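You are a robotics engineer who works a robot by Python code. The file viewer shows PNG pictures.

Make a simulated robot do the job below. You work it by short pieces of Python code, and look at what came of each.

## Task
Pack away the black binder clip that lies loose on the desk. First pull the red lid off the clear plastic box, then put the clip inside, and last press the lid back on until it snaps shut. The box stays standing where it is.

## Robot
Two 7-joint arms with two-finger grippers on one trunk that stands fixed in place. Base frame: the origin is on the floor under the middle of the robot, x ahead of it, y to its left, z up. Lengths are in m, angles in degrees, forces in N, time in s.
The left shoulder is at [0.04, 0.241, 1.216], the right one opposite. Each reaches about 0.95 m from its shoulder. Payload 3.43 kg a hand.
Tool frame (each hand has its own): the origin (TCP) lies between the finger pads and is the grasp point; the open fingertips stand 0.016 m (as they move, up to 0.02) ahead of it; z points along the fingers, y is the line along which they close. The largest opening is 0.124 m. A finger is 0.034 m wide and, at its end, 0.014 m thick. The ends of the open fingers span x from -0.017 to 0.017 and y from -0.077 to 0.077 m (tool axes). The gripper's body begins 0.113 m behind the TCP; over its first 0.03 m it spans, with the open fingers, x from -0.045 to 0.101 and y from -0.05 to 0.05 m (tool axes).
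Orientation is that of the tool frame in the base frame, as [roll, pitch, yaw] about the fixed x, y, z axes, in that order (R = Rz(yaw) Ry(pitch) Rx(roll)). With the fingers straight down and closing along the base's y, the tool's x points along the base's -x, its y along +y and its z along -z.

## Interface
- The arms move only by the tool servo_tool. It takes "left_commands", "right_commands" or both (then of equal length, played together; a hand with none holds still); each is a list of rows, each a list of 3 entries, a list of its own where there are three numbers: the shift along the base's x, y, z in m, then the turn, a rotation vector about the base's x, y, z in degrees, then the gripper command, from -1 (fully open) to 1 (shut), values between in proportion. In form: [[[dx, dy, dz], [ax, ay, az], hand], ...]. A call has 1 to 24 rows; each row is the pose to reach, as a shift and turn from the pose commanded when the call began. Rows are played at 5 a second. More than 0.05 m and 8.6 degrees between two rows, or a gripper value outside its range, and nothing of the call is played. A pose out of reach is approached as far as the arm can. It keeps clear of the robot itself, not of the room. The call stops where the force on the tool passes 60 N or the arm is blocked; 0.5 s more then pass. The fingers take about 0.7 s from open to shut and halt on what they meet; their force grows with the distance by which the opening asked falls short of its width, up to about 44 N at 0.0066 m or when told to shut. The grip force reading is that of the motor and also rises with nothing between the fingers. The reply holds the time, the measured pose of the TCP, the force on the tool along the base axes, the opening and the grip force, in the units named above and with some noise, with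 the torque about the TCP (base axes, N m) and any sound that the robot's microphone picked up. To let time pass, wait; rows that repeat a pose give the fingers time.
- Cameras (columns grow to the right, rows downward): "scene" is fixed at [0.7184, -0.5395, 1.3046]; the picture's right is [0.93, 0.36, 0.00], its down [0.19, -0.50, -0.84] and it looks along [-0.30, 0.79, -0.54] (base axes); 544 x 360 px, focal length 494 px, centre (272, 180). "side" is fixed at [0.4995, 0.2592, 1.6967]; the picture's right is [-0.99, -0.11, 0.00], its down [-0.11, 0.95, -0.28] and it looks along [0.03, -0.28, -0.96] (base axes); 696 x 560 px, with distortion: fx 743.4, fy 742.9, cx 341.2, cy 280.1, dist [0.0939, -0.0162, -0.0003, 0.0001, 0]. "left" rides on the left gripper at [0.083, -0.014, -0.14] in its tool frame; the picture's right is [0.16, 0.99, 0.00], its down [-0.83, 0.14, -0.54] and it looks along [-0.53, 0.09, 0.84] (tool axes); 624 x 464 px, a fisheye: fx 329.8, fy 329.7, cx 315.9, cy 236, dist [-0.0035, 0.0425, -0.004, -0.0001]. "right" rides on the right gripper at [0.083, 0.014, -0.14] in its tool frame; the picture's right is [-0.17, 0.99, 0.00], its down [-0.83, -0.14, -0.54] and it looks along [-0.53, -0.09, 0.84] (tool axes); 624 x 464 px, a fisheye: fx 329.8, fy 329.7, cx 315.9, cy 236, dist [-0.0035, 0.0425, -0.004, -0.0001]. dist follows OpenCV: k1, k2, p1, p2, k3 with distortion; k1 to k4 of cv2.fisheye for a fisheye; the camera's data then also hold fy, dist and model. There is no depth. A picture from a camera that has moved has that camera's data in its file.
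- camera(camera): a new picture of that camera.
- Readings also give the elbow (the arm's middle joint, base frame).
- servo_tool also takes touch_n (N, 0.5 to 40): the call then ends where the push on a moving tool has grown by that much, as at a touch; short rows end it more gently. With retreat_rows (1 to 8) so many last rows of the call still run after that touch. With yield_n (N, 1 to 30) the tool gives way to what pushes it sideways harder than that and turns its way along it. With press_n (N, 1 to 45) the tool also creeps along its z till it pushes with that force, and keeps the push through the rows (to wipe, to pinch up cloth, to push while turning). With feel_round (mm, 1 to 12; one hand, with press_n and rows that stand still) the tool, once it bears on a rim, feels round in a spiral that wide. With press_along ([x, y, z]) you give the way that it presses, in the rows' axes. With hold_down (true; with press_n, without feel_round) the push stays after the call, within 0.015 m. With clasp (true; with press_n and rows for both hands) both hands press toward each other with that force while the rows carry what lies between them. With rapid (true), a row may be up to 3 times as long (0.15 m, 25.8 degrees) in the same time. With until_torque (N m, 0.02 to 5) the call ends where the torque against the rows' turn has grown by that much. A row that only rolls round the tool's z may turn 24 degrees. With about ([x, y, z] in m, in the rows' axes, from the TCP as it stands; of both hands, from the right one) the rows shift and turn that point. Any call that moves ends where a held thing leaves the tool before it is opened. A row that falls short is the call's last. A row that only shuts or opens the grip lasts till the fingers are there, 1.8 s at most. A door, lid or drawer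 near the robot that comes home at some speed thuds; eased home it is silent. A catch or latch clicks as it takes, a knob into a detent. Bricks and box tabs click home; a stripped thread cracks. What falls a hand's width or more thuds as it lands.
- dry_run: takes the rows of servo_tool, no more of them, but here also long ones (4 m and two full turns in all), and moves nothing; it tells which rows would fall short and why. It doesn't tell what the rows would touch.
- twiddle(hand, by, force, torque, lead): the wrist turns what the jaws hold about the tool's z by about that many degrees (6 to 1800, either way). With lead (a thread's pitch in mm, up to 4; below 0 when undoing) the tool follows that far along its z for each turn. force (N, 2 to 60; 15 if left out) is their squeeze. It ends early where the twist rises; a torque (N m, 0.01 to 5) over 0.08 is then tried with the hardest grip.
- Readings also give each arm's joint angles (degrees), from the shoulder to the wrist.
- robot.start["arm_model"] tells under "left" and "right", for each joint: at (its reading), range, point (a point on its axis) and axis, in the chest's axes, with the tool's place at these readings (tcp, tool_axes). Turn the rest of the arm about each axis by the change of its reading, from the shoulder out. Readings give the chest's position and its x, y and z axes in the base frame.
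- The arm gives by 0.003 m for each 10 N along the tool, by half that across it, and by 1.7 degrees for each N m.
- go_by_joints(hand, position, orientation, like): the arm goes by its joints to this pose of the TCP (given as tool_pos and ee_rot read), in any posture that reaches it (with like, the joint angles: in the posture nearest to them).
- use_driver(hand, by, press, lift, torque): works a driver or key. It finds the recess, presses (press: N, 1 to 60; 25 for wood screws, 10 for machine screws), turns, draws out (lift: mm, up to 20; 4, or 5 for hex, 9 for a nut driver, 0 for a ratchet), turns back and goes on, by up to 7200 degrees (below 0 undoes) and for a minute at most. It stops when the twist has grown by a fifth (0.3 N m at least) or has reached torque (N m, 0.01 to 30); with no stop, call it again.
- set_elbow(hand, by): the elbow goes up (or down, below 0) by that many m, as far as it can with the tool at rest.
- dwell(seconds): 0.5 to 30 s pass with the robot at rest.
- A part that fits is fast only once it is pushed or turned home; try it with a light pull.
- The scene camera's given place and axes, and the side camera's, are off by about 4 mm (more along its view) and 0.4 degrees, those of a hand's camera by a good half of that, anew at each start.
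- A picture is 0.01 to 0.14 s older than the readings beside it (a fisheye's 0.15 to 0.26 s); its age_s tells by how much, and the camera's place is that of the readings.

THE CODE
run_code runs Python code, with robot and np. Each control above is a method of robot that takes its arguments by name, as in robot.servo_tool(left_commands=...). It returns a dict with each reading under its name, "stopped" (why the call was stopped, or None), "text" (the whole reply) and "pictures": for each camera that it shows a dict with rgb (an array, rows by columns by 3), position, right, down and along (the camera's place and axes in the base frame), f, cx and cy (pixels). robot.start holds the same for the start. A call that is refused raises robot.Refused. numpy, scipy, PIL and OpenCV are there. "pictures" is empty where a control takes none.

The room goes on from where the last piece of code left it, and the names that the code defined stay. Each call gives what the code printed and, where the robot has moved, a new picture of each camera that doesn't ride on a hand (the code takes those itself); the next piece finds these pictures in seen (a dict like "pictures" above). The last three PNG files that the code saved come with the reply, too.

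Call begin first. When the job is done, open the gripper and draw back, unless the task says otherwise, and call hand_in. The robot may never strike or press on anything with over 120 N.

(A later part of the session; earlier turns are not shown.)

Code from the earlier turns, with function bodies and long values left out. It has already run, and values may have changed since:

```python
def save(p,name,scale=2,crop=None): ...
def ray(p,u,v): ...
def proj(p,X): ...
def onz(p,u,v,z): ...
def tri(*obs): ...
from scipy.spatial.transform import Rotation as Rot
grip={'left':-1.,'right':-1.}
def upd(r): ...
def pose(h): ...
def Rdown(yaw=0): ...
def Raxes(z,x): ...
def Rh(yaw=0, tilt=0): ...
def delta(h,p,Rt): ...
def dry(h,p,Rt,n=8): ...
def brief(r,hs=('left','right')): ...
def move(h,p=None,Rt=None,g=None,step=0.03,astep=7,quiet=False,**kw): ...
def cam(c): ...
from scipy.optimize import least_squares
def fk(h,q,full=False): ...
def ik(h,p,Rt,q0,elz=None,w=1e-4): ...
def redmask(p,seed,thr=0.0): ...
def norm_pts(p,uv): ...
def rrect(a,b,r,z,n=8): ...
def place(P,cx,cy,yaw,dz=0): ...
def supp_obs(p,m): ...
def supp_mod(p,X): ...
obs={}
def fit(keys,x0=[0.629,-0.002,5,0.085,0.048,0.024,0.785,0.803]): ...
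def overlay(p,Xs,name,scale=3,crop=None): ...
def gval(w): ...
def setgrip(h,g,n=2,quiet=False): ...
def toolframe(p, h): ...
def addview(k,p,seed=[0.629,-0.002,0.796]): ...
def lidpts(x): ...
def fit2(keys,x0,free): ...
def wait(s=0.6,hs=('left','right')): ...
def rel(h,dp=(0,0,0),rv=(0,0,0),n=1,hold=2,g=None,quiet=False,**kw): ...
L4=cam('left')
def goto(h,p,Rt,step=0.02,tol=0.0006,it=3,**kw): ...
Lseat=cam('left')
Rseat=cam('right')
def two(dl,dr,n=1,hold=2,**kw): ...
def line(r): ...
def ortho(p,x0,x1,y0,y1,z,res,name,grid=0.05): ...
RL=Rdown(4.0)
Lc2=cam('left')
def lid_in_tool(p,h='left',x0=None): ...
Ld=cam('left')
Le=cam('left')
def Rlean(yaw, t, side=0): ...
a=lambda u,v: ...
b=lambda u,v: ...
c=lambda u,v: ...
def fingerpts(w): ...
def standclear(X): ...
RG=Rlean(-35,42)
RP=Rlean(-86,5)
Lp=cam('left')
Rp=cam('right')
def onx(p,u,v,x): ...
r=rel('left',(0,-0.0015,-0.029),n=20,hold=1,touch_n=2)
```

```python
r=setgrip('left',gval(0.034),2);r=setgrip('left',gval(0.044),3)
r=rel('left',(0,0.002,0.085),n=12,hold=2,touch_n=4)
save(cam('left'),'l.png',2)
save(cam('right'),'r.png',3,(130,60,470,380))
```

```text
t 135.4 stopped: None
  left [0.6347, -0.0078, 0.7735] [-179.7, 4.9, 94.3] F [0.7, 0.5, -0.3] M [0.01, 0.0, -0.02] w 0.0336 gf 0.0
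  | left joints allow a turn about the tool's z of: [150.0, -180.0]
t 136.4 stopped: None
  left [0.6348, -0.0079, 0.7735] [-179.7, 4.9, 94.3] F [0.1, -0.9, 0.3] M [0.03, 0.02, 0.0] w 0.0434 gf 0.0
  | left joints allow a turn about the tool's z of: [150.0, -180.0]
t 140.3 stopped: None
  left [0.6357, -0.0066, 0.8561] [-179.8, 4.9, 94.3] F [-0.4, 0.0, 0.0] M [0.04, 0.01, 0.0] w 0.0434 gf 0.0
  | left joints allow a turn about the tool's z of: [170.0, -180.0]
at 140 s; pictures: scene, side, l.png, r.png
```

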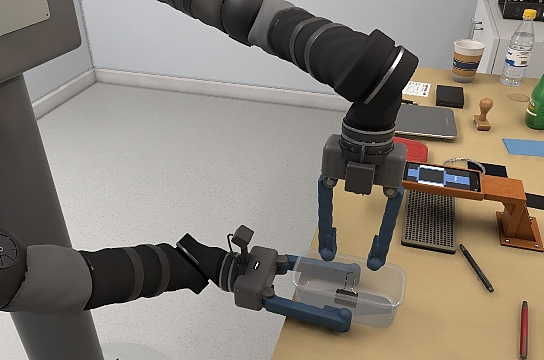

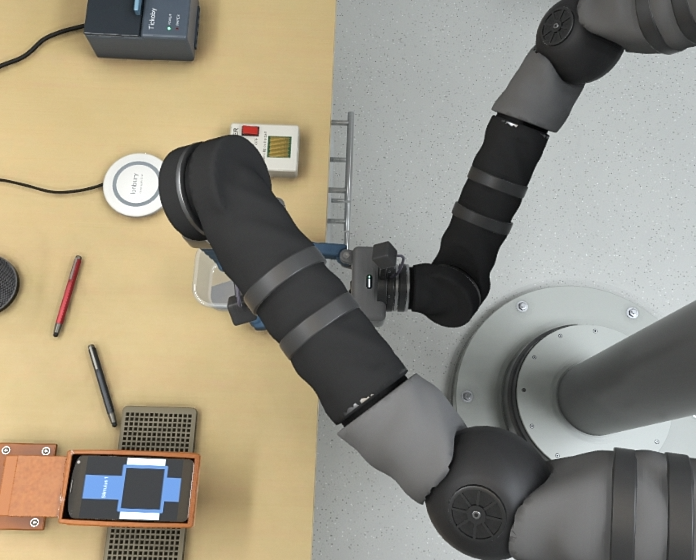

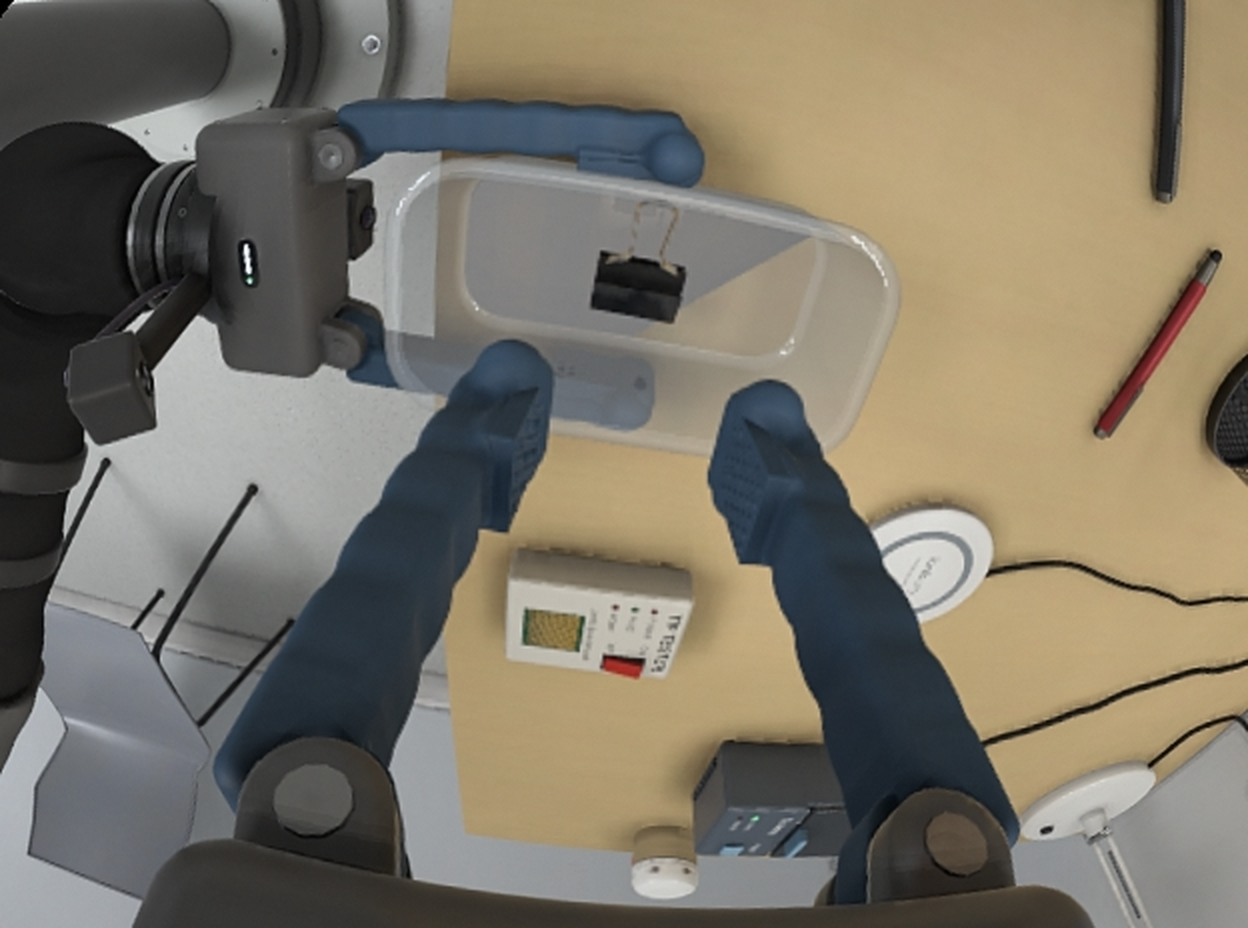

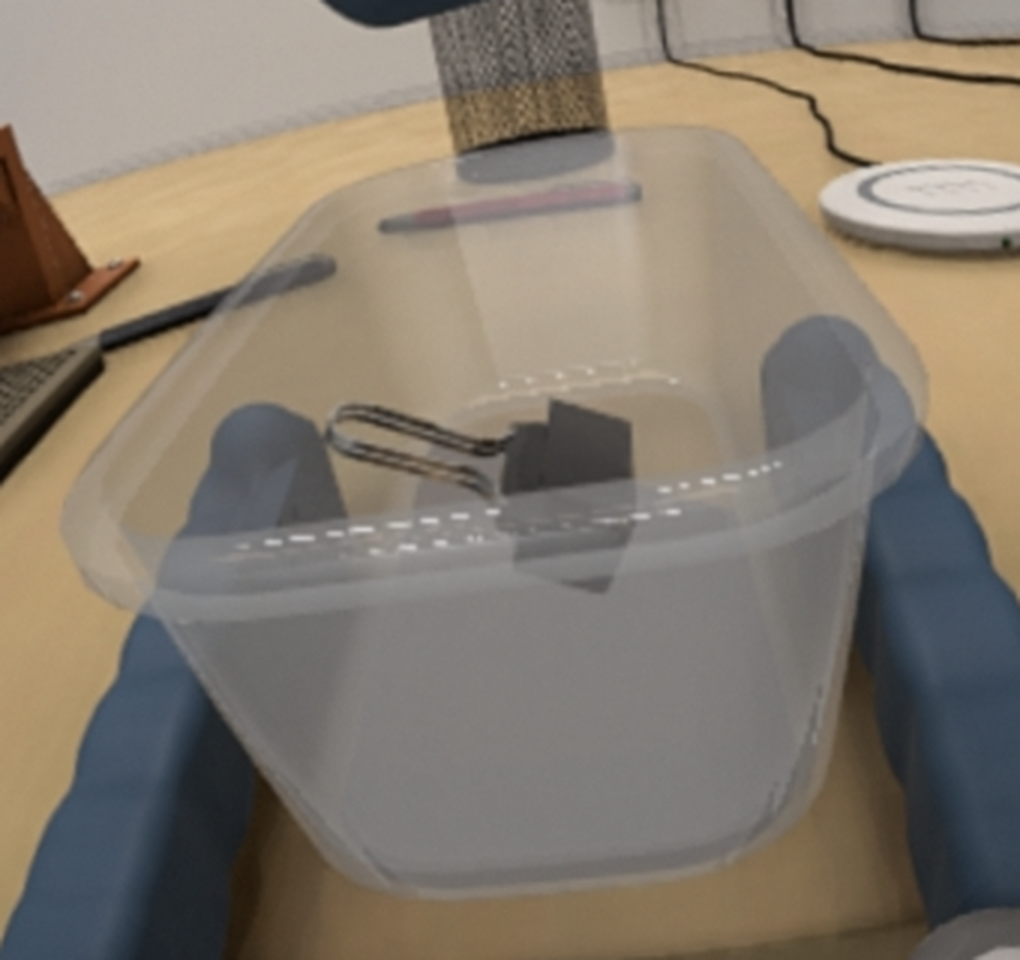

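```python
goto('left',[0.61,0.08,0.92],Rlean(-60,5),step=0.025,it=0)
grip['left']=gval(0.111)
goto('left',[0.61,0.47,0.91],RL,step=0.03,it=0)
goto('left',[0.6168,0.4906,0.81],RL,step=0.02,it=1)
wait(0.5,None)
Lq=cam('left');save(Lq,'l.png',1.5)
def lid_world(ps,x0):
    for i,p in enumerate(ps): addview('t%d'%i,p,x0)
    def f(y):
        P=lidpts([0,0,0,0.0853,0.0495,0.0264,-0.0095,0.010])
        X=Rot.from_euler('xyz',y[3:],degrees=True).apply(P)+y[:3];e=[]
        for i,p in enumerate(ps):
            s,z=supp_mod(p,X);e+=list((s-obs['t%d'%i])*z)
        return e
    s=least_squares(f,[*x0,0,0,4],x_scale=[1,1,1,500,500,500],loss='soft_l1',f_scale=0.001)
    print('lid',s.x,'rms',round(np.std(s.fun)*1000,2));return s.x
for ps in ([Lq],[Ld],[Lc2],[Lq,Ld,Lc2,Le]): lid_world(ps,[0.616,0.49,0.753])
lid_world([Lseat],[0.632,0.002,0.80]);lid_world([L4],[0.632,0.002,0.80]);
```

```text
t 142.0 stopped: None
  left [0.609, 0.0796, 0.9217] [-180.0, 5.1, 120.2] F [0.2, 0.4, -0.5] M [-0.02, 0.02, -0.03] w 0.0434 gf 0.1
  | left joints allow a turn about the tool's z of: [220.0, -150.0]
t 145.5 stopped: None
  left [0.6095, 0.4704, 0.9104] [-180.0, 0.3, -176.2] F [0.9, 0.1, -0.3] M [0.01, 0.02, 0.0] w 0.1111 gf 0.0
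  | left joints allow a turn about the tool's z of: [230.0, -120.0]
t 148.3 stopped: None
  left [0.618, 0.4912, 0.8093] [-179.9, -0.2, -176.3] F [0.0, -0.2, -0.2] M [0.0, 0.0, -0.02] w 0.1111 gf 0.0
  | left joints allow a turn about the tool's z of: [210.0, -130.0]
lid [ 0.6165  0.4918  0.7513 -0.1382  3.004   3.8926] rms 0.35
lid [ 0.6162  0.4912  0.7517 -0.0401  3.2225  3.7471] rms 0.38
lid [ 0.6167  0.4909  0.7542 -0.4432  3.3169  4.1091] rms 0.32
lid [ 0.6164  0.4914  0.7527 -0.5377  3.3726  3.9933] rms 0.64
lid [ 0.6309  0.0032  0.7985 -0.4589 -0.1984  3.9728] rms 0.5
lid [ 0.6325  0.0023  0.7986 -0.5902  0.0614  3.8513] rms 0.32
at 149 s; pictures: scene, side, l.png
```

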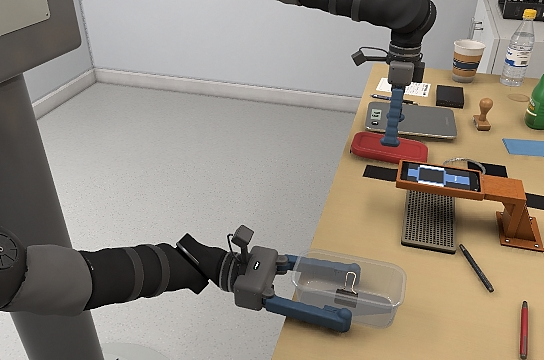

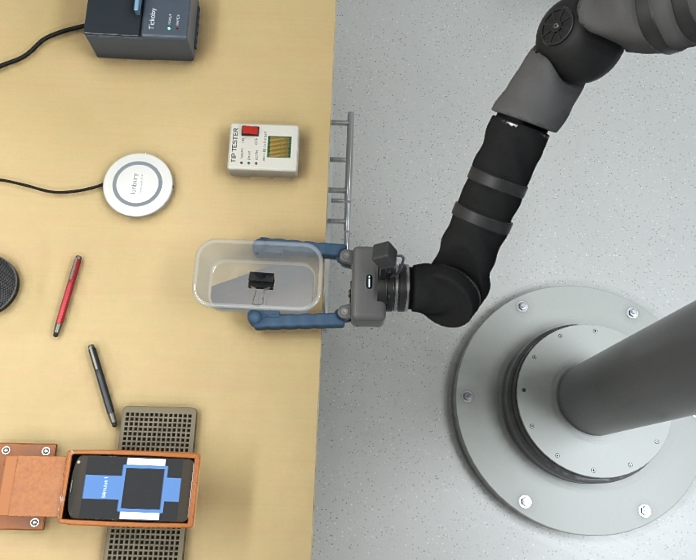

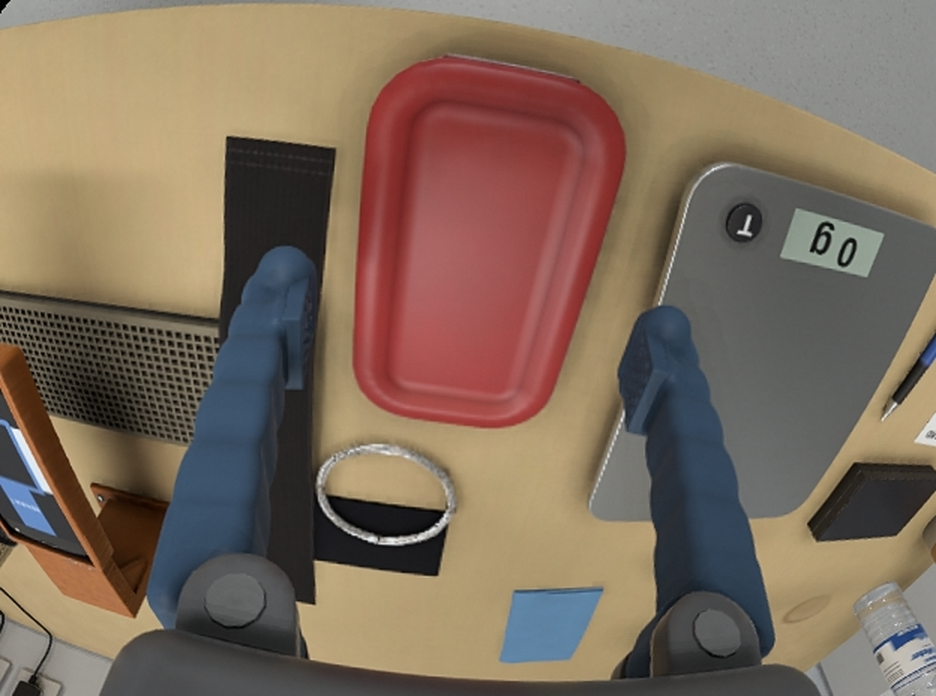

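```python
RQ=Rlean(4.05,-3.3)
grip['left']=gval(0.109)
goto('left',[0.6175,0.4908,0.78],RQ,step=0.012,it=1)
r=goto('left',[0.6175,0.4908,0.7597],RQ,step=0.002,it=2,touch_n=2.5)
Lr=cam('left');lid_in_tool(Lr)
for w in (0.104,0.100,0.096,0.088):
    r=setgrip('left',gval(w),2,True)
    print(w,r['left_gripper_width'],r['left_grip_force'],r['left_force'],r['left_moment'],r['left_tool_pos'])
Lr2=cam('left');lid_in_tool(Lr2)
save(Lr2,'l.png',1.5)
save(cam('scene'),'s.png',8,(340,90,470,190))
```

```text
t 151.2 stopped: None
  left [0.6169, 0.4923, 0.7808] [179.8, -3.6, -175.6] F [0.8, -0.8, -0.3] M [0.0, 0.0, -0.01] w 0.1085 gf 0.0
  | left joints allow a turn about the tool's z of: [200.0, -140.0]
t 154.1 stopped: None
  left [0.6177, 0.4912, 0.7598] [-180.0, -3.3, -176.0] F [0.2, 0.2, -0.4] M [0.02, 0.01, -0.02] w 0.1085 gf 0.0
  | left joints allow a turn about the tool's z of: [200.0, -140.0]
lid rel. tool (ahead,left,up mm; rpy) [-2.7 -0.2 -6.4] [-0.61  0.04  0.02] rms 0.36
0.104 0.1041 0.0 [0.4, 0.2, 0.3] [-0.03, -0.01, -0.03] [0.6177, 0.4912, 0.7598]
0.1 0.1001 0.0 [-0.7, -0.2, -0.1] [0.03, -0.02, 0.03] [0.6177, 0.4912, 0.7598]
0.096 0.0992 12.0 [-0.2, 1.2, 0.6] [0.02, -0.03, -0.04] [0.6177, 0.4912, 0.7597]
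0.088 0.0989 41.5 [0.9, 0.7, 0.6] [0.03, -0.01, 0.02] [0.6177, 0.4912, 0.7597]
lid rel. tool (ahead,left,up mm; rpy) [-2.6  1.1 -6.3] [-0.4  -0.14 -0.09] rms 0.38
at 158 s; pictures: scene, side, l.png, s.png
```

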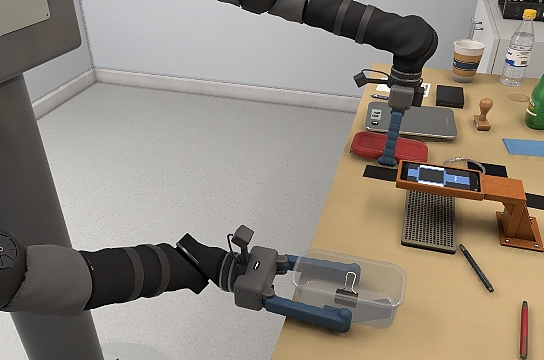

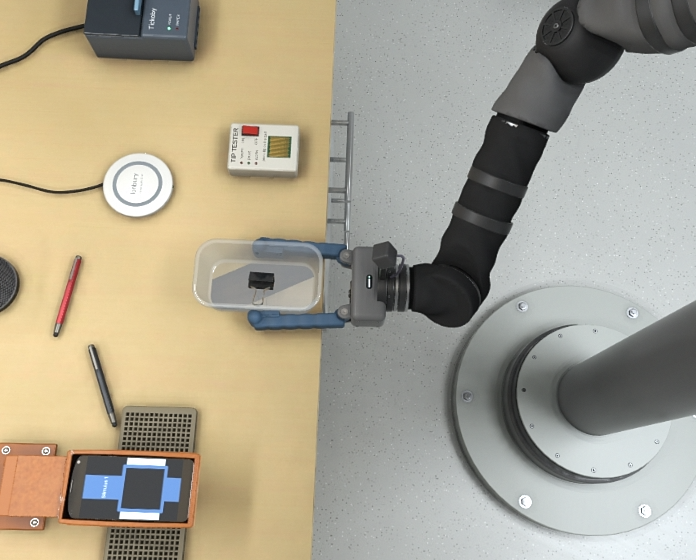

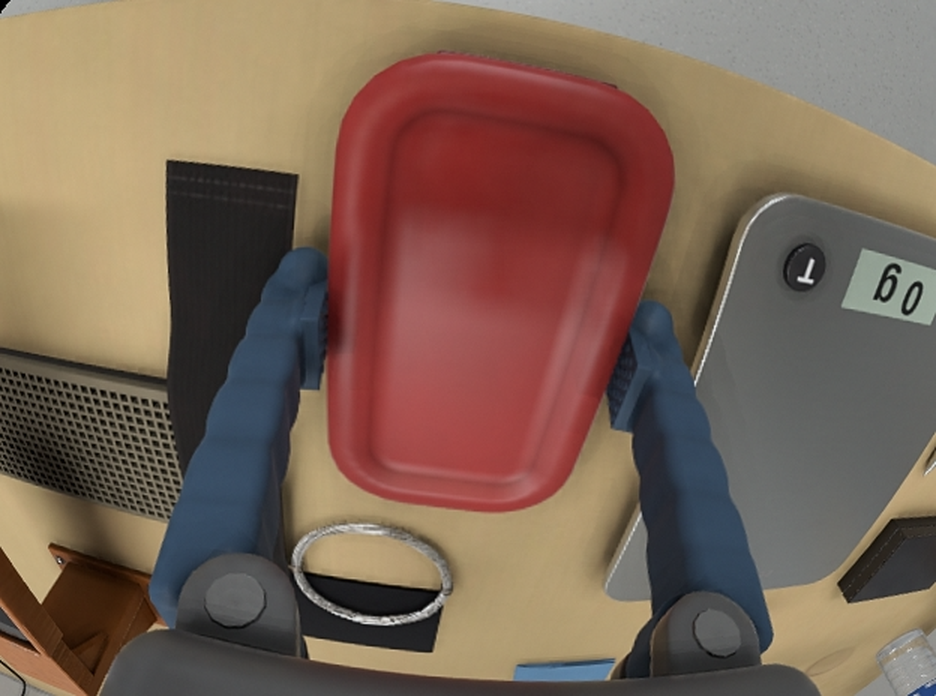

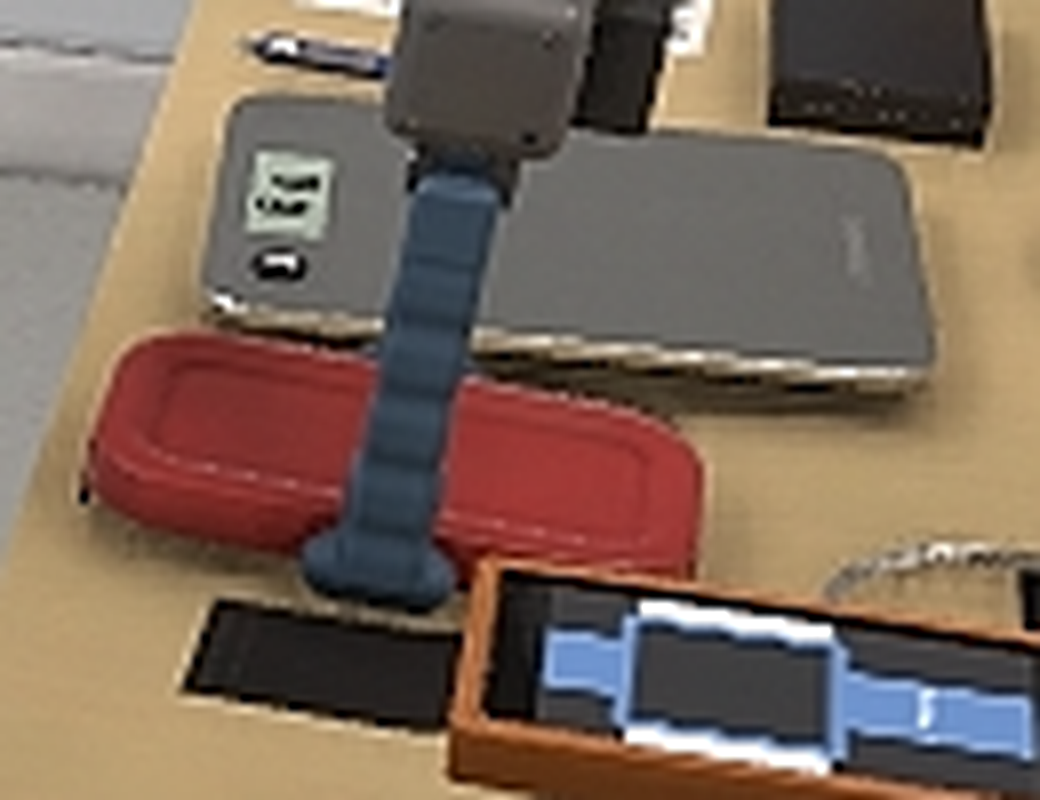

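```python
r=rel('left',(0,0,0.02),n=5,hold=1)
lid_in_tool(cam('left'))
goto('left',[0.612,0.49,0.925],RL,step=0.02,it=0)
goto('left',[0.63,0.005,0.925],RL,step=0.025,it=0)
goto('left',[0.635,0.0026,0.84],Rlean(4.0,0),step=0.012,it=2)
wait(0.5)
Ls=cam('left');lid_in_tool(Ls)
Rs=cam('right');save(Rs,'r.png',3,(100,0,480,380))
save(cam('scene'),'s.png',6,(260,200,440,345))
```

```text
t 159.2 stopped: None
  left [0.6184, 0.4904, 0.7786] [180.0, -3.1, -176.1] F [-0.5, 0.4, 0.1] M [0.01, 0.03, -0.04] w 0.0989 gf 41.2
  | left joints allow a turn about the tool's z of: [200.0, -140.0]
lid rel. tool (ahead,left,up mm; rpy) [-2.6  1.2 -6.2] [-0.93 -0.15  0.03] rms 0.43
t 161.5 stopped: None
  left [0.6107, 0.4901, 0.9249] [-179.9, -0.1, -176.1] F [-0.1, -0.6, -0.3] M [0.01, 0.0, 0.02] w 0.0989 gf 41.5
  | left joints allow a turn about the tool's z of: [230.0, -120.0]
t 166.2 stopped: None
  left [0.6297, 0.0053, 0.9266] [-179.7, 0.1, -176.0] F [0.4, 0.4, 0.4] M [0.01, -0.02, 0.0] w 0.0989 gf 41.5
  | left joints allow a turn about the tool's z of: [270.0, -110.0]
t 170.3 stopped: None
  left [0.6349, 0.0043, 0.8392] [-179.7, 0.4, -175.5] F [0.0, 0.7, 0.6] M [-0.01, -0.03, 0.03] w 0.0989 gf 41.3
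  | left joints allow a turn about the tool's z of: [260.0, -90.0]
t 170.8 stopped: None
  left [0.6348, 0.0041, 0.8391] [-179.7, 0.3, -175.6] F [-1.1, -0.1, -0.5] M [0.0, 0.04, 0.0] w 0.0989 gf 41.4
  right [0.6277, 0.0019, 0.7584] [155.8, -89.8, 28.8] F [-0.5, -1.0, -0.8] M [0.03, -0.03, 0.01] w 0.0785 gf 39.5
lid rel. tool (ahead,left,up mm; rpy) [-2.7  1.  -6.3] [-0.35 -0.21 -0.04] rms 0.4
at 171 s; pictures: scene, side, r.png, s.png
```

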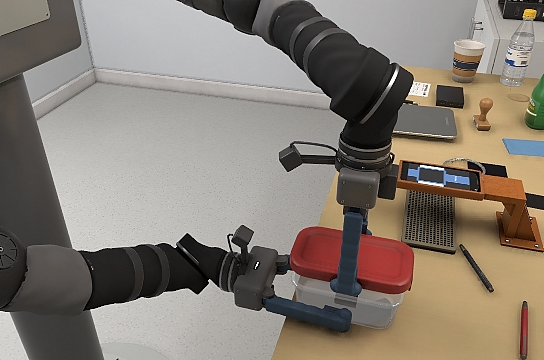

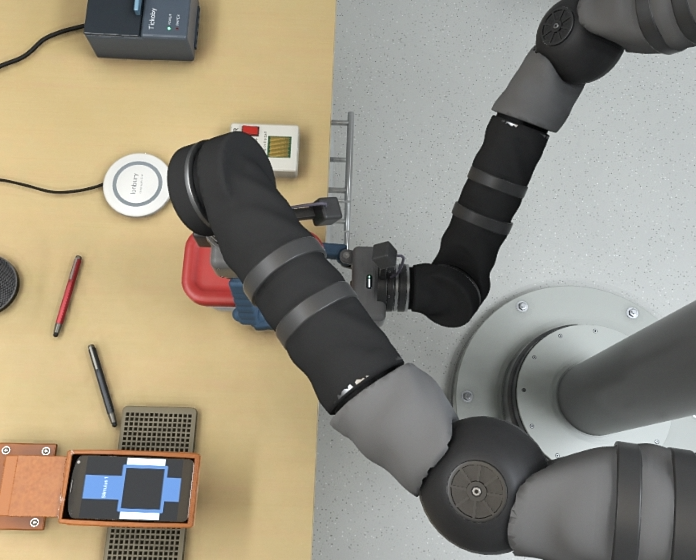

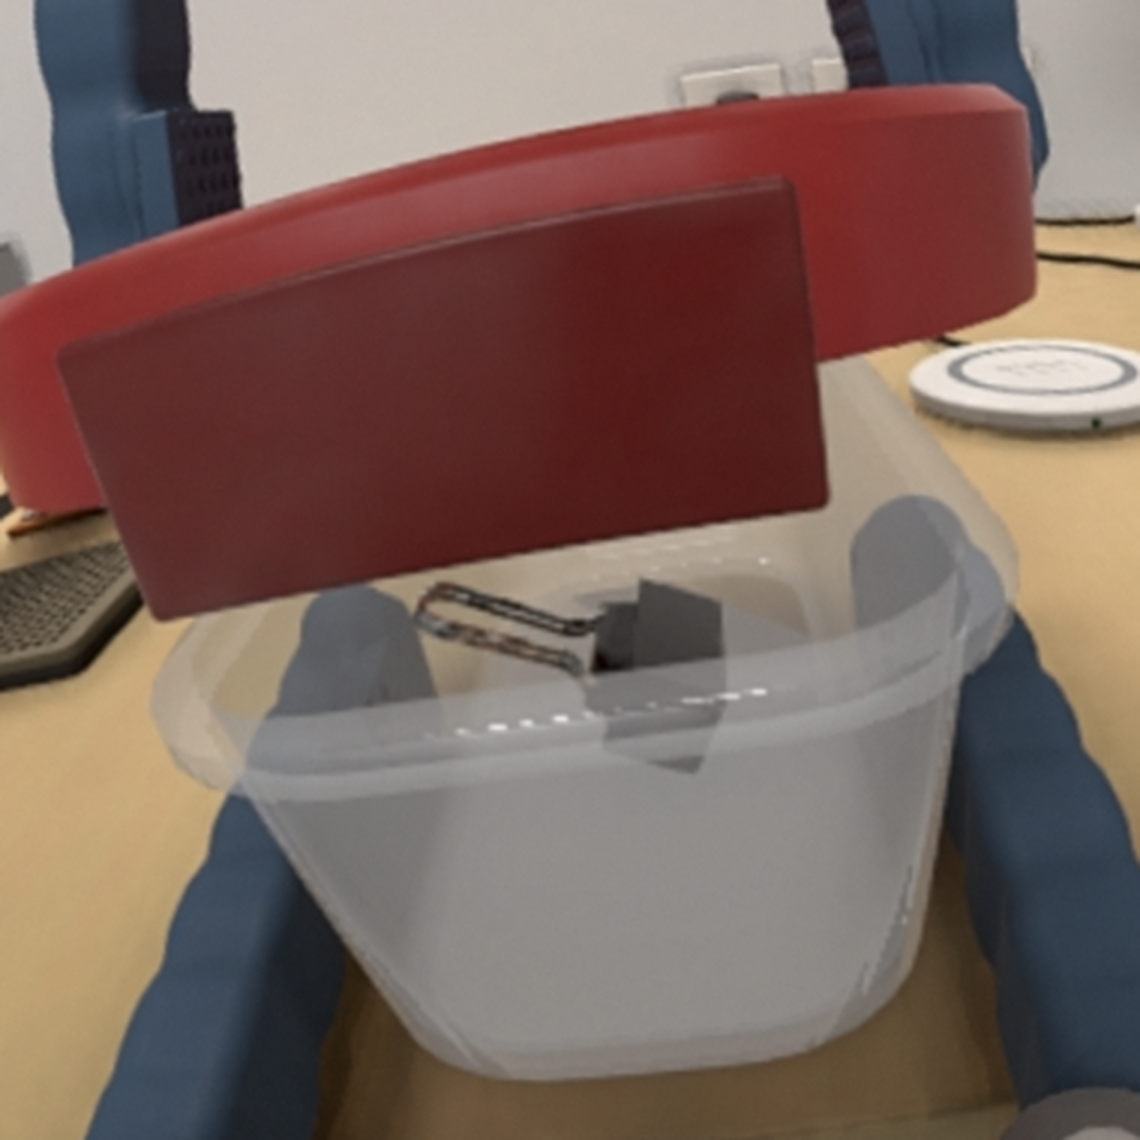

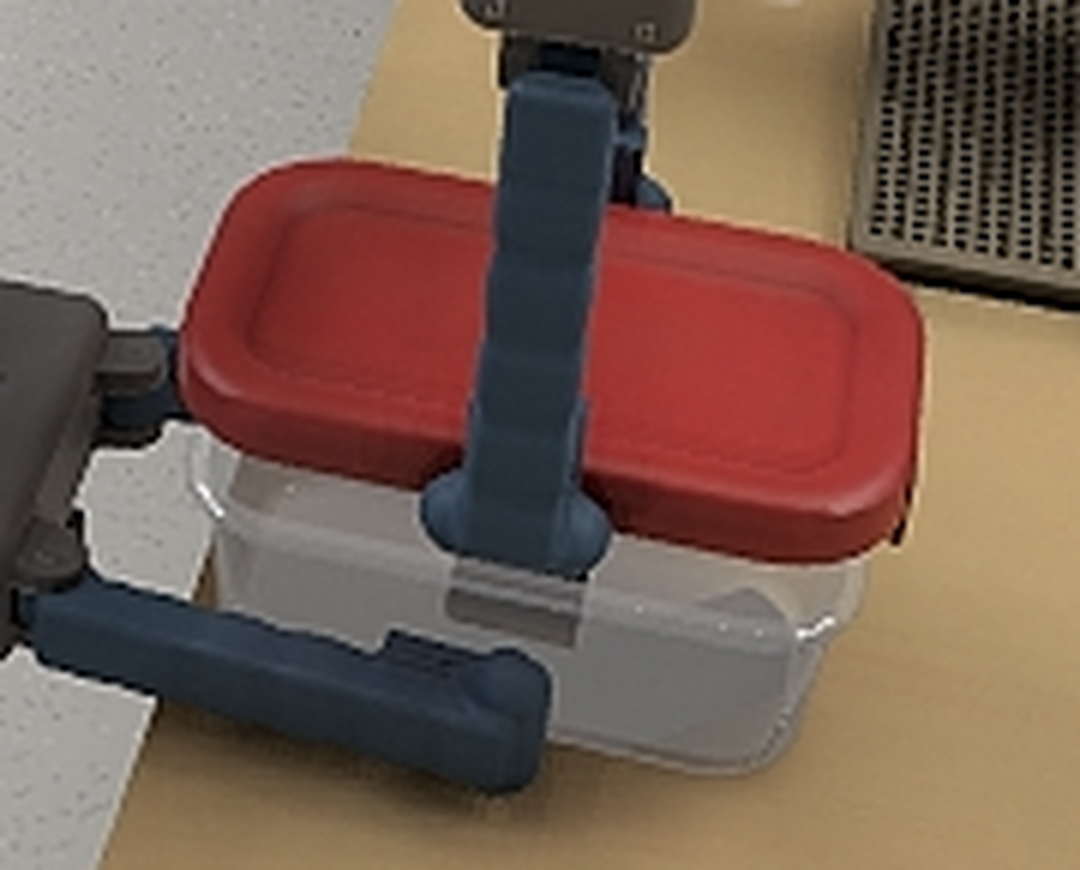

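```python
TGT=np.array([0.635,0.0026]);RT=Rlean(4.05,0)
def stepdown(dz,gain=0.6,touch=3):
    p,Rm=pose('left');e=TGT-p[:2];rv=np.degrees((RT*Rm.inv()).as_rotvec())
    r=rel('left',(gain*e[0],gain*e[1],-dz),gain*rv,n=max(1,int(dz/0.002)),hold=3,quiet=True,touch_n=touch)
    print(r['left_tool_pos'],r['left_ee_rot'],r.get('left_mean force'),r['left_moment'],'| R',r['right_tool_pos'],r.get('right_mean force'),[l for l in r['text'].split('\n') if not l.startswith(('left','right','chest','clock'))]);return r
for k in range(4):
    r=stepdown(0.004)
    if r['stopped']: break
Rs=cam('right');save(Rs,'r.png',3,(100,80,480,380));save(Rseat,'r2.png',3,(100,80,480,380))
```

```text
[0.6354, 0.0022, 0.835] [-179.7, -0.2, -176.1] [0.08, -0.03, -0.05] [0.0, 0.04, -0.01] | R [0.6277, 0.002, 0.7584] [0.11, -0.1, -0.14] []
[0.6336, 0.0031, 0.8313] [179.8, 0.2, -176.1] [0.04, 0.1, -0.57] [0.0, -0.02, -0.01] | R [0.6276, 0.002, 0.7584] [0.03, -0.07, -0.03] []
[0.6364, 0.0022, 0.8278] [179.7, 0.1, -175.6] [0.3, -0.46, -0.21] [0.0, -0.02, 0.03] | R [0.6277, 0.002, 0.7584] [-0.13, 0.15, -0.01] []
[0.6333, 0.0019, 0.8233] [179.9, -0.4, -176.0] [-0.03, -0.41, -0.2] [0.02, 0.0, 0.0] | R [0.6277, 0.002, 0.7584] [0.0, -0.27, 0.16] []
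at 176 s; pictures: scene, side, r.png, r2.png
```

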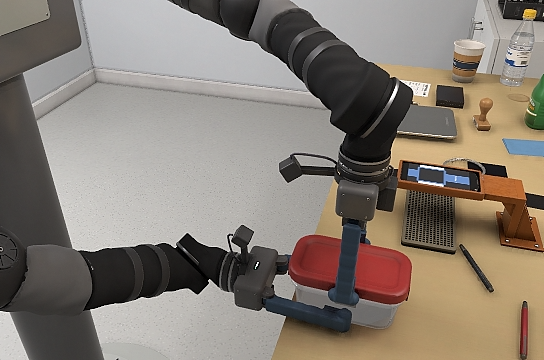

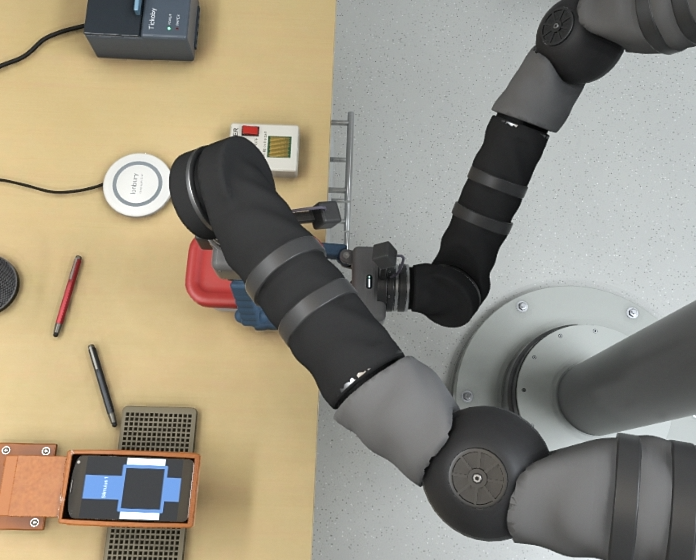

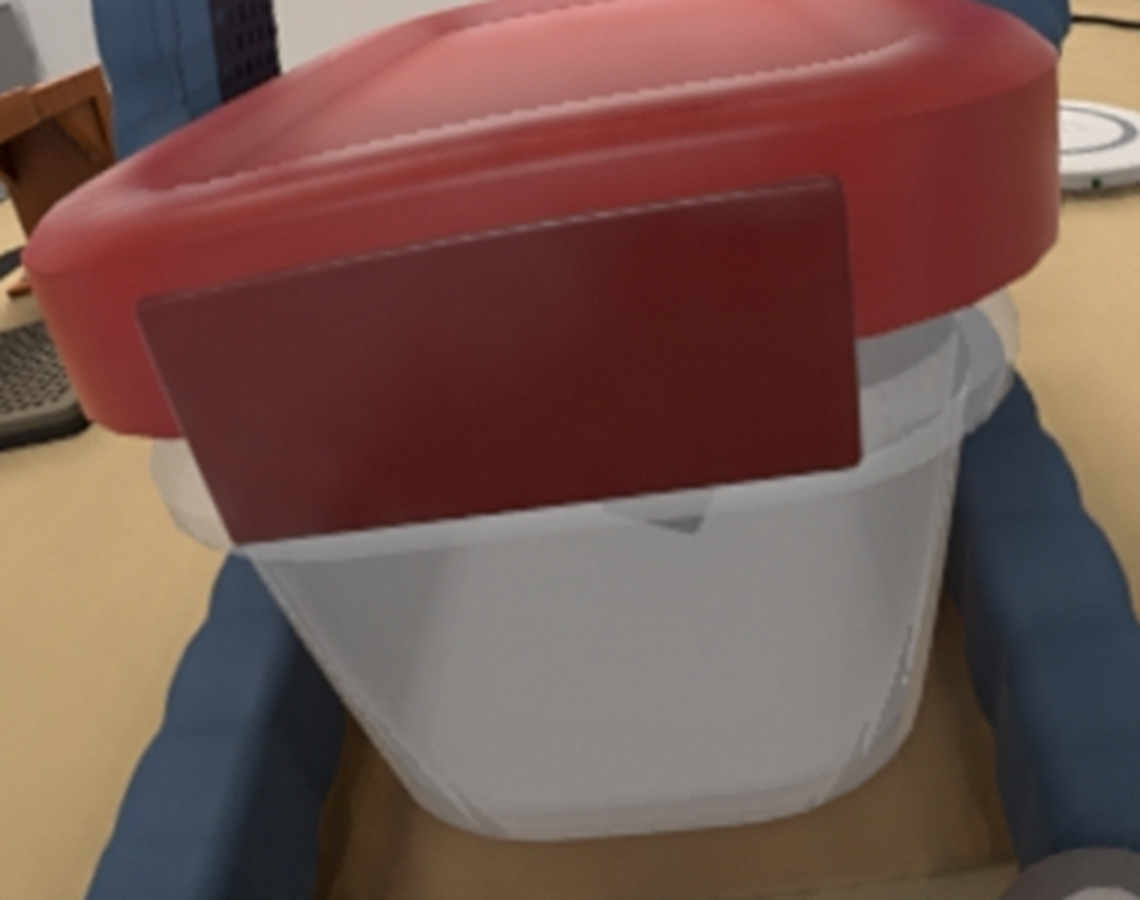

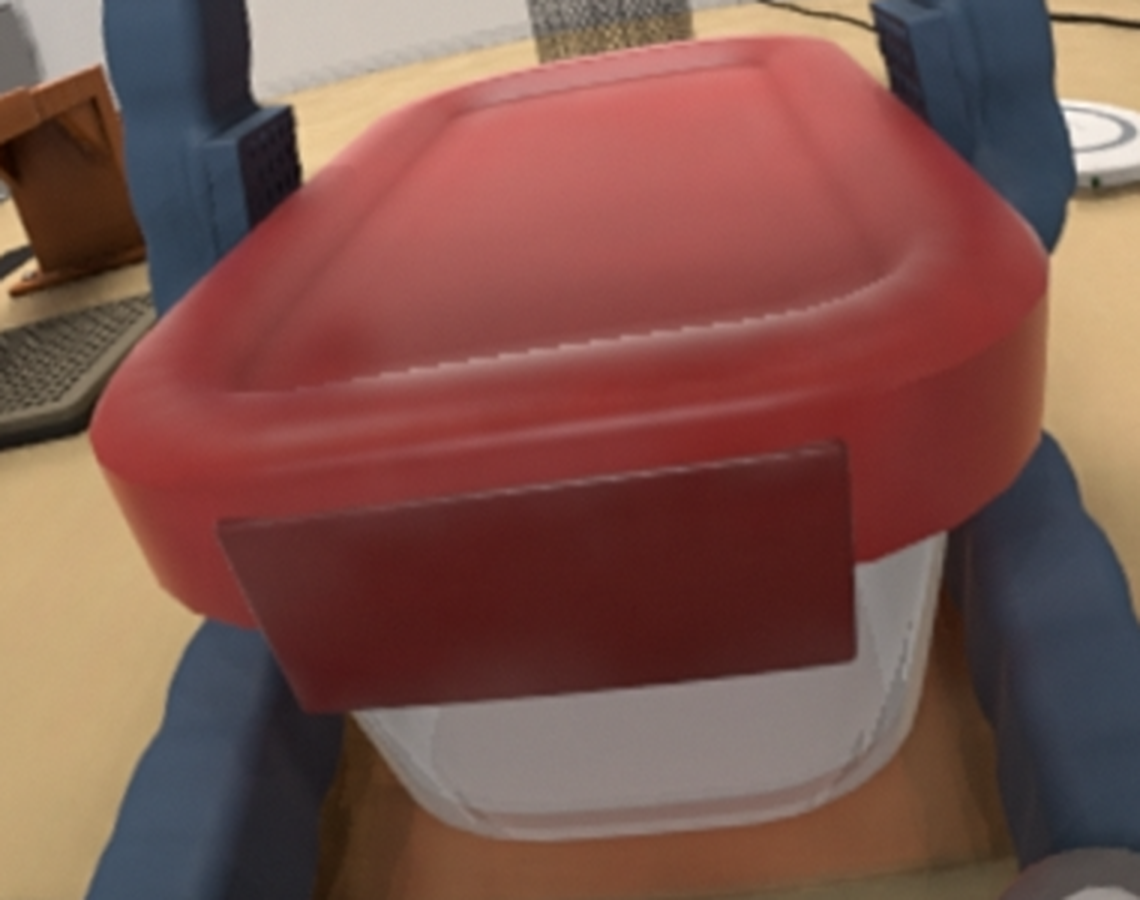

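```python
def flap(uv):
    uv=np.array(uv,float)/3+[100,80]
    M=Rot.from_euler('z',4.5,degrees=True).apply([[0,0.0258,0.011],[0,-0.0258,0.011],[0,0.0258,-0.011],[0,-0.0258,-0.011]])
    s=least_squares(lambda t:(proj(Rseat,M+t)-uv).ravel(),[0.55,0,0.79]);return s.x,np.round(s.fun,1)
f0,e0=flap([(216,520),(847,438),(309,715),(858,659)]);f1,e1=flap([(135,297),(842,172),(234,546),(863,466)])
print(f0,e0);print(f1,e1);print((f1-f0)*1000)
```

```text
[0.5486 0.0004 0.7919] [-0.5  2.6  0.4  0.6 -0.5 -1.3  0.4 -2.2]
[ 0.5488 -0.0008  0.8121] [-1.2  3.1  0.5  0.7  0.1 -1.1  0.5 -3. ]
[ 0.1436 -1.1564 20.2362]
at 176 s; pictures: none, as the robot has not moved
```

```python
TGT=np.array([0.634,0.0028])
for k in range(7):
    r=stepdown(0.003,gain=0.35,touch=4)
    if r['stopped'] or r['left_mean force'][2]>3: break
Rs=cam('right');save(Rs,'r.png',3,(100,80,480,380))
save(cam('scene'),'s.png',6,(260,200,440,345))
lid_in_tool(cam('left'));
```

```text
[0.6349, 0.0016, 0.8205] [-179.8, 0.3, -176.2] [-0.04, 0.28, -0.69] [-0.05, 0.02, -0.02] | R [0.6276, 0.002, 0.7584] [0.26, 0.07, 0.02] []
[0.6348, 0.0024, 0.8181] [-179.9, 0.3, -176.2] [-0.02, 0.14, -0.33] [-0.02, 0.01, -0.01] | R [0.6277, 0.002, 0.7584] [-0.06, 0.05, -0.49] []
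[0.6353, 0.0023, 0.8159] [179.9, -0.3, -175.6] [0.04, 0.07, 0.59] [-0.05, -0.04, 0.01] | R [0.6277, 0.0019, 0.7585] [0.36, 0.04, 0.03] []
t 179.7 stopped: stopped in row 3 (left hand): the force on the tool changed by as much as was asked; the commanded pose now lies on the row's line, as far along as the tool got
  left [0.635, 0.0026, 0.8141] [-179.6, 0.1, -175.9] F [-0.1, 0.4, 0.4] M [-0.05, -0.02, 0.03] w 0.0989 gf 41.1
  | left joints allow a turn about the tool's z of: [250.0, -90.0]
  | stopped in row 3 (left hand): the force on the tool changed by as much as was asked; the commanded pose now lies on the row's line, as far along as the tool got
[0.635, 0.0026, 0.8141] [-179.6, 0.1, -175.9] [-0.76, -0.52, 4.7] [-0.05, -0.02, 0.03] | R [0.6276, 0.002, 0.7584] [0.63, -0.41, 0.38] ["stopped in row 3 (left hand): the force on the tool changed by as much as was asked; the commanded pose now lies on the row's line, as far along as the tool got"]
lid rel. tool (ahead,left,up mm; rpy) [-2.8  1.  -6.2] [-0.38 -0.13  0.03] rms 0.42
at 180 s; pictures: scene, side, r.png, s.png
```

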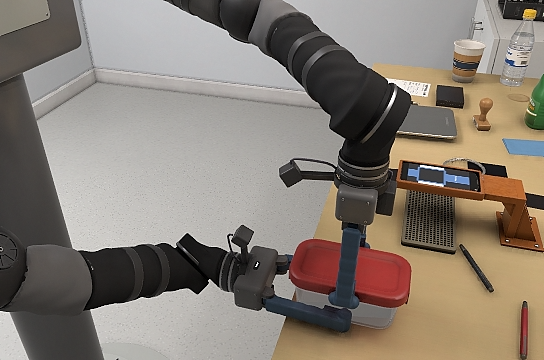

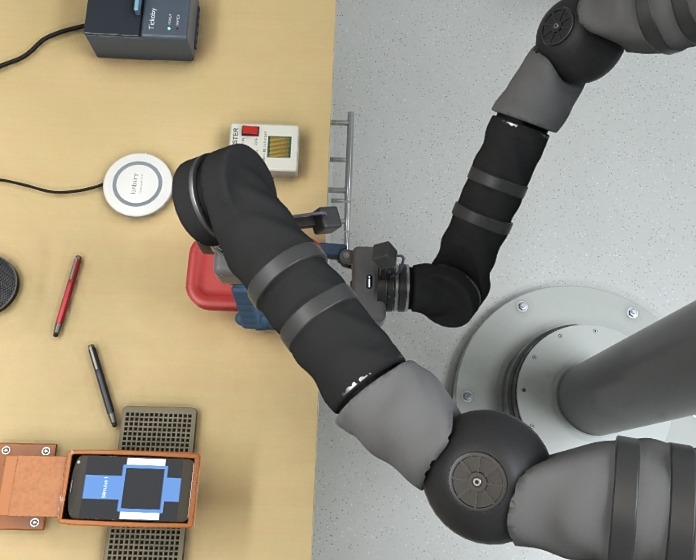

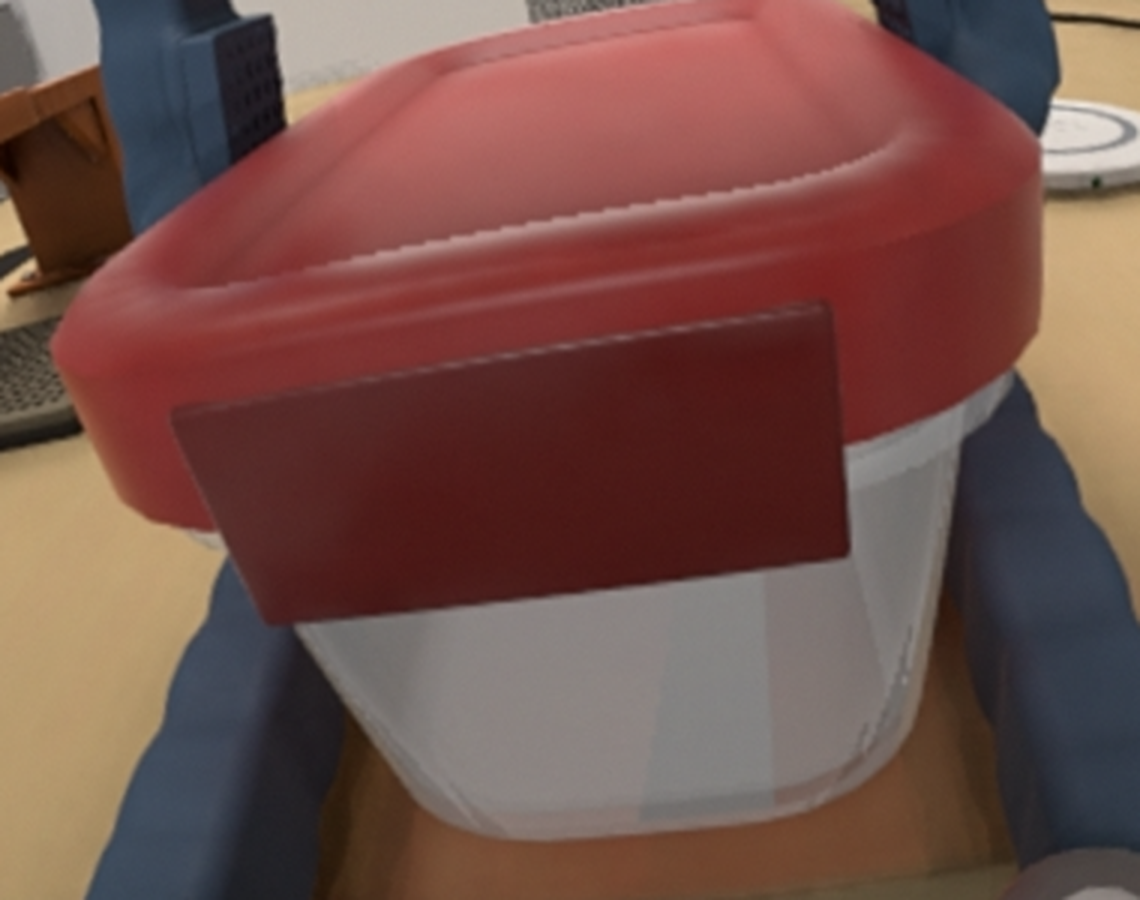

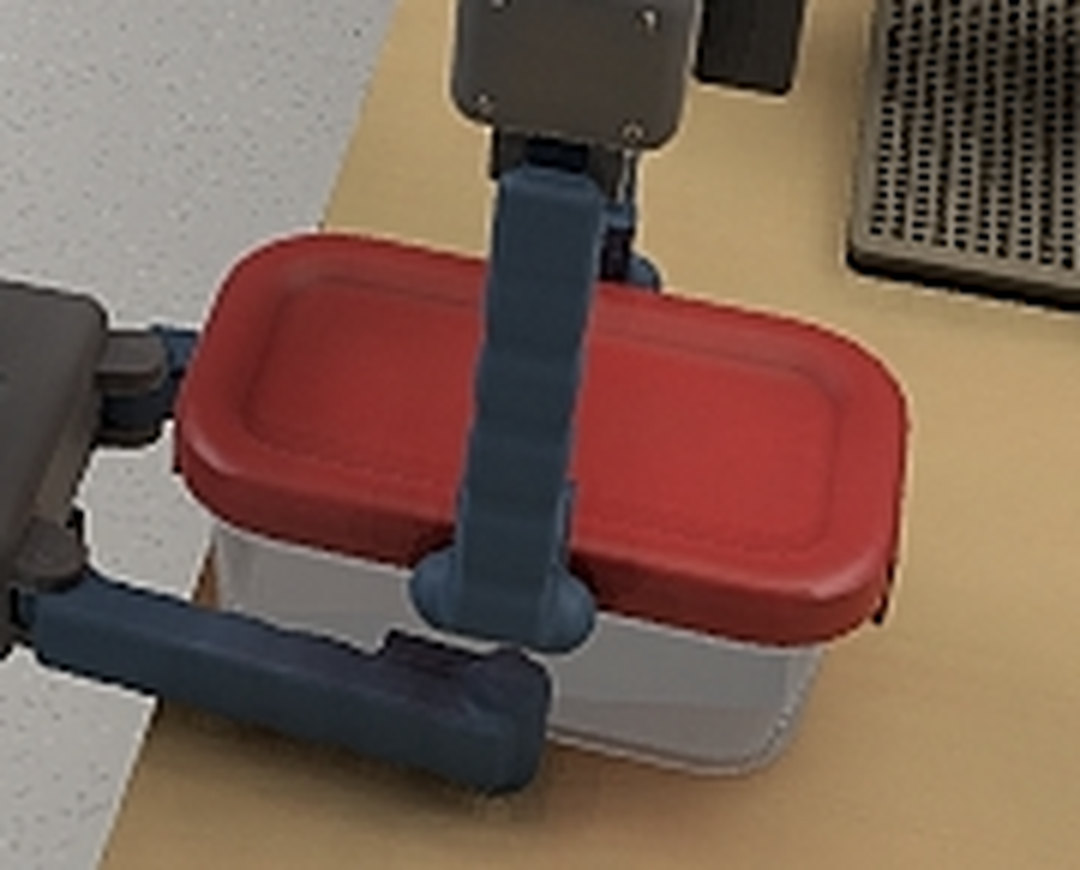

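```python
f1,e1=flap([(170,411),(831,299),(266,627),(851,555)]);print((f1-f0)*1000,e1)
def rep(r): print(r['clock'],r['left_tool_pos'],r['left_ee_rot'],r.get('left_mean force'),r['left_moment'],r['left_gripper_width'],'| R',r['right_tool_pos'],r.get('right_mean force'),[l for l in r['text'].split('\n') if not l.startswith(('left','right','chest','clock'))])
for k in range(4):
    r=rel('left',(0,0,-0.001),n=1,hold=3,quiet=True);rep(r)
    if r['left_mean force'][2]>9: break
```

```text
[ 0.9149  0.2597 10.6732] [-0.9  0.7  0.9  1.6 -0.2 -1.6 -0.  -1.2]
180.5 [0.6351, 0.0025, 0.8141] [-179.6, 0.1, -176.0] [-0.53, 0.25, 1.88] [0.02, 0.21, 0.03] 0.0989 | R [0.6276, 0.002, 0.7584] [0.32, 0.19, -0.21] []
181.4 [0.6352, 0.0024, 0.814] [-179.5, 0.0, -176.0] [-0.2, 0.39, 4.57] [0.01, 0.36, -0.04] 0.0989 | R [0.6276, 0.002, 0.7584] [0.09, 0.2, 0.17] []
182.3 [0.6347, 0.0015, 0.8135] [-179.6, -0.6, -176.0] [-1.48, -0.71, 4.48] [-0.03, 0.37, -0.01] 0.0989 | R [0.6276, 0.0021, 0.7584] [0.42, 0.6, 0.19] []
183.2 [0.6346, 0.0015, 0.8133] [-179.5, -0.7, -176.0] [0.28, -0.23, 5.67] [-0.11, 0.46, 0.0] 0.0989 | R [0.6276, 0.0021, 0.7586] [-0.03, 0.36, 0.16] []
at 183 s; pictures: scene, side
```

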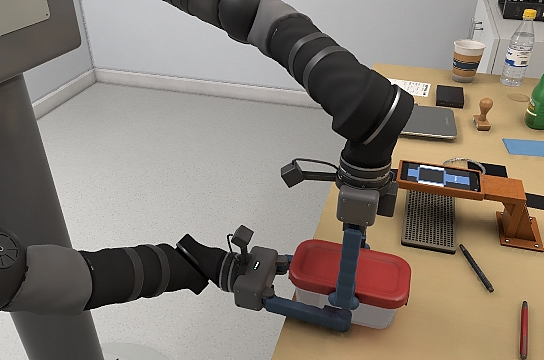

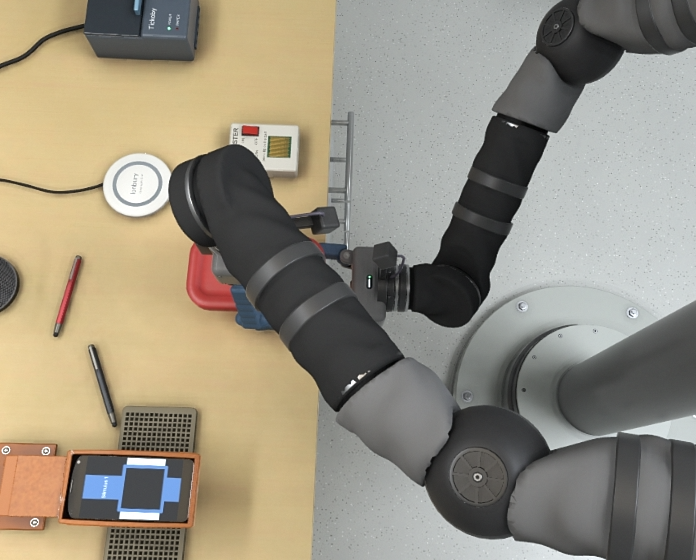

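```python
r=rel('left',(0,0,0.0048),n=2,hold=3,quiet=True);rep(r)
r=rel('left',(-0.0016,0.0004,0),n=1,hold=3,quiet=True);rep(r)
TGT=np.array([0.6333,0.0024])
for k in range(7):
    r=stepdown(0.002,gain=0.3,touch=4)
    if r['stopped'] or r['left_mean force'][2]>3: break
Rs=cam('right');save(Rs,'r.png',3,(100,80,480,380))
lid_in_tool(cam('left'));
```

```text
184.3 [0.6349, 0.0029, 0.8136] [-179.7, 0.1, -175.9] [0.21, -0.25, -0.01] [0.02, -0.02, -0.02] 0.0989 | R [0.6277, 0.002, 0.7584] [-0.11, 0.51, 0.18] []
185.2 [0.6335, 0.0023, 0.8157] [-179.7, 0.1, -175.9] [0.04, -0.3, -0.48] [-0.02, -0.02, 0.03] 0.0989 | R [0.6277, 0.0019, 0.7584] [-0.38, 0.38, -0.06] []
[0.6335, 0.0039, 0.8154] [-179.5, 0.3, -176.0] [-0.35, -0.31, 2.26] [-0.02, -0.14, -0.03] | R [0.6276, 0.002, 0.7584] [0.43, 0.57, -0.08] []
t 187.2 stopped: stopped in row 3 (left hand): the force on the tool changed by as much as was asked; the commanded pose now lies on the row's line, as far along as the tool got
  left [0.6336, 0.004, 0.8154] [-179.5, 0.3, -176.0] F [-0.1, -0.6, 1.3] M [-0.02, -0.1, -0.03] w 0.0989 gf 41.0
  | left joints allow a turn about the tool's z of: [250.0, -90.0]
  | stopped in row 3 (left hand): the force on the tool changed by as much as was asked; the commanded pose now lies on the row's line, as far along as the tool got
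[0.6336, 0.004, 0.8154] [-179.5, 0.3, -176.0] [-2.31, 1.47, 5.43] [-0.02, -0.1, -0.03] | R [0.6276, 0.002, 0.7584] [0.88, 0.5, -0.28] ["stopped in row 3 (left hand): the force on the tool changed by as much as was asked; the commanded pose now lies on the row's line, as far along as the tool got"]
lid rel. tool (ahead,left,up mm; rpy) [-2.7  1.  -6.2] [-0.46 -0.04  0.05] rms 0.4
at 187 s; pictures: scene, side, r.png
```

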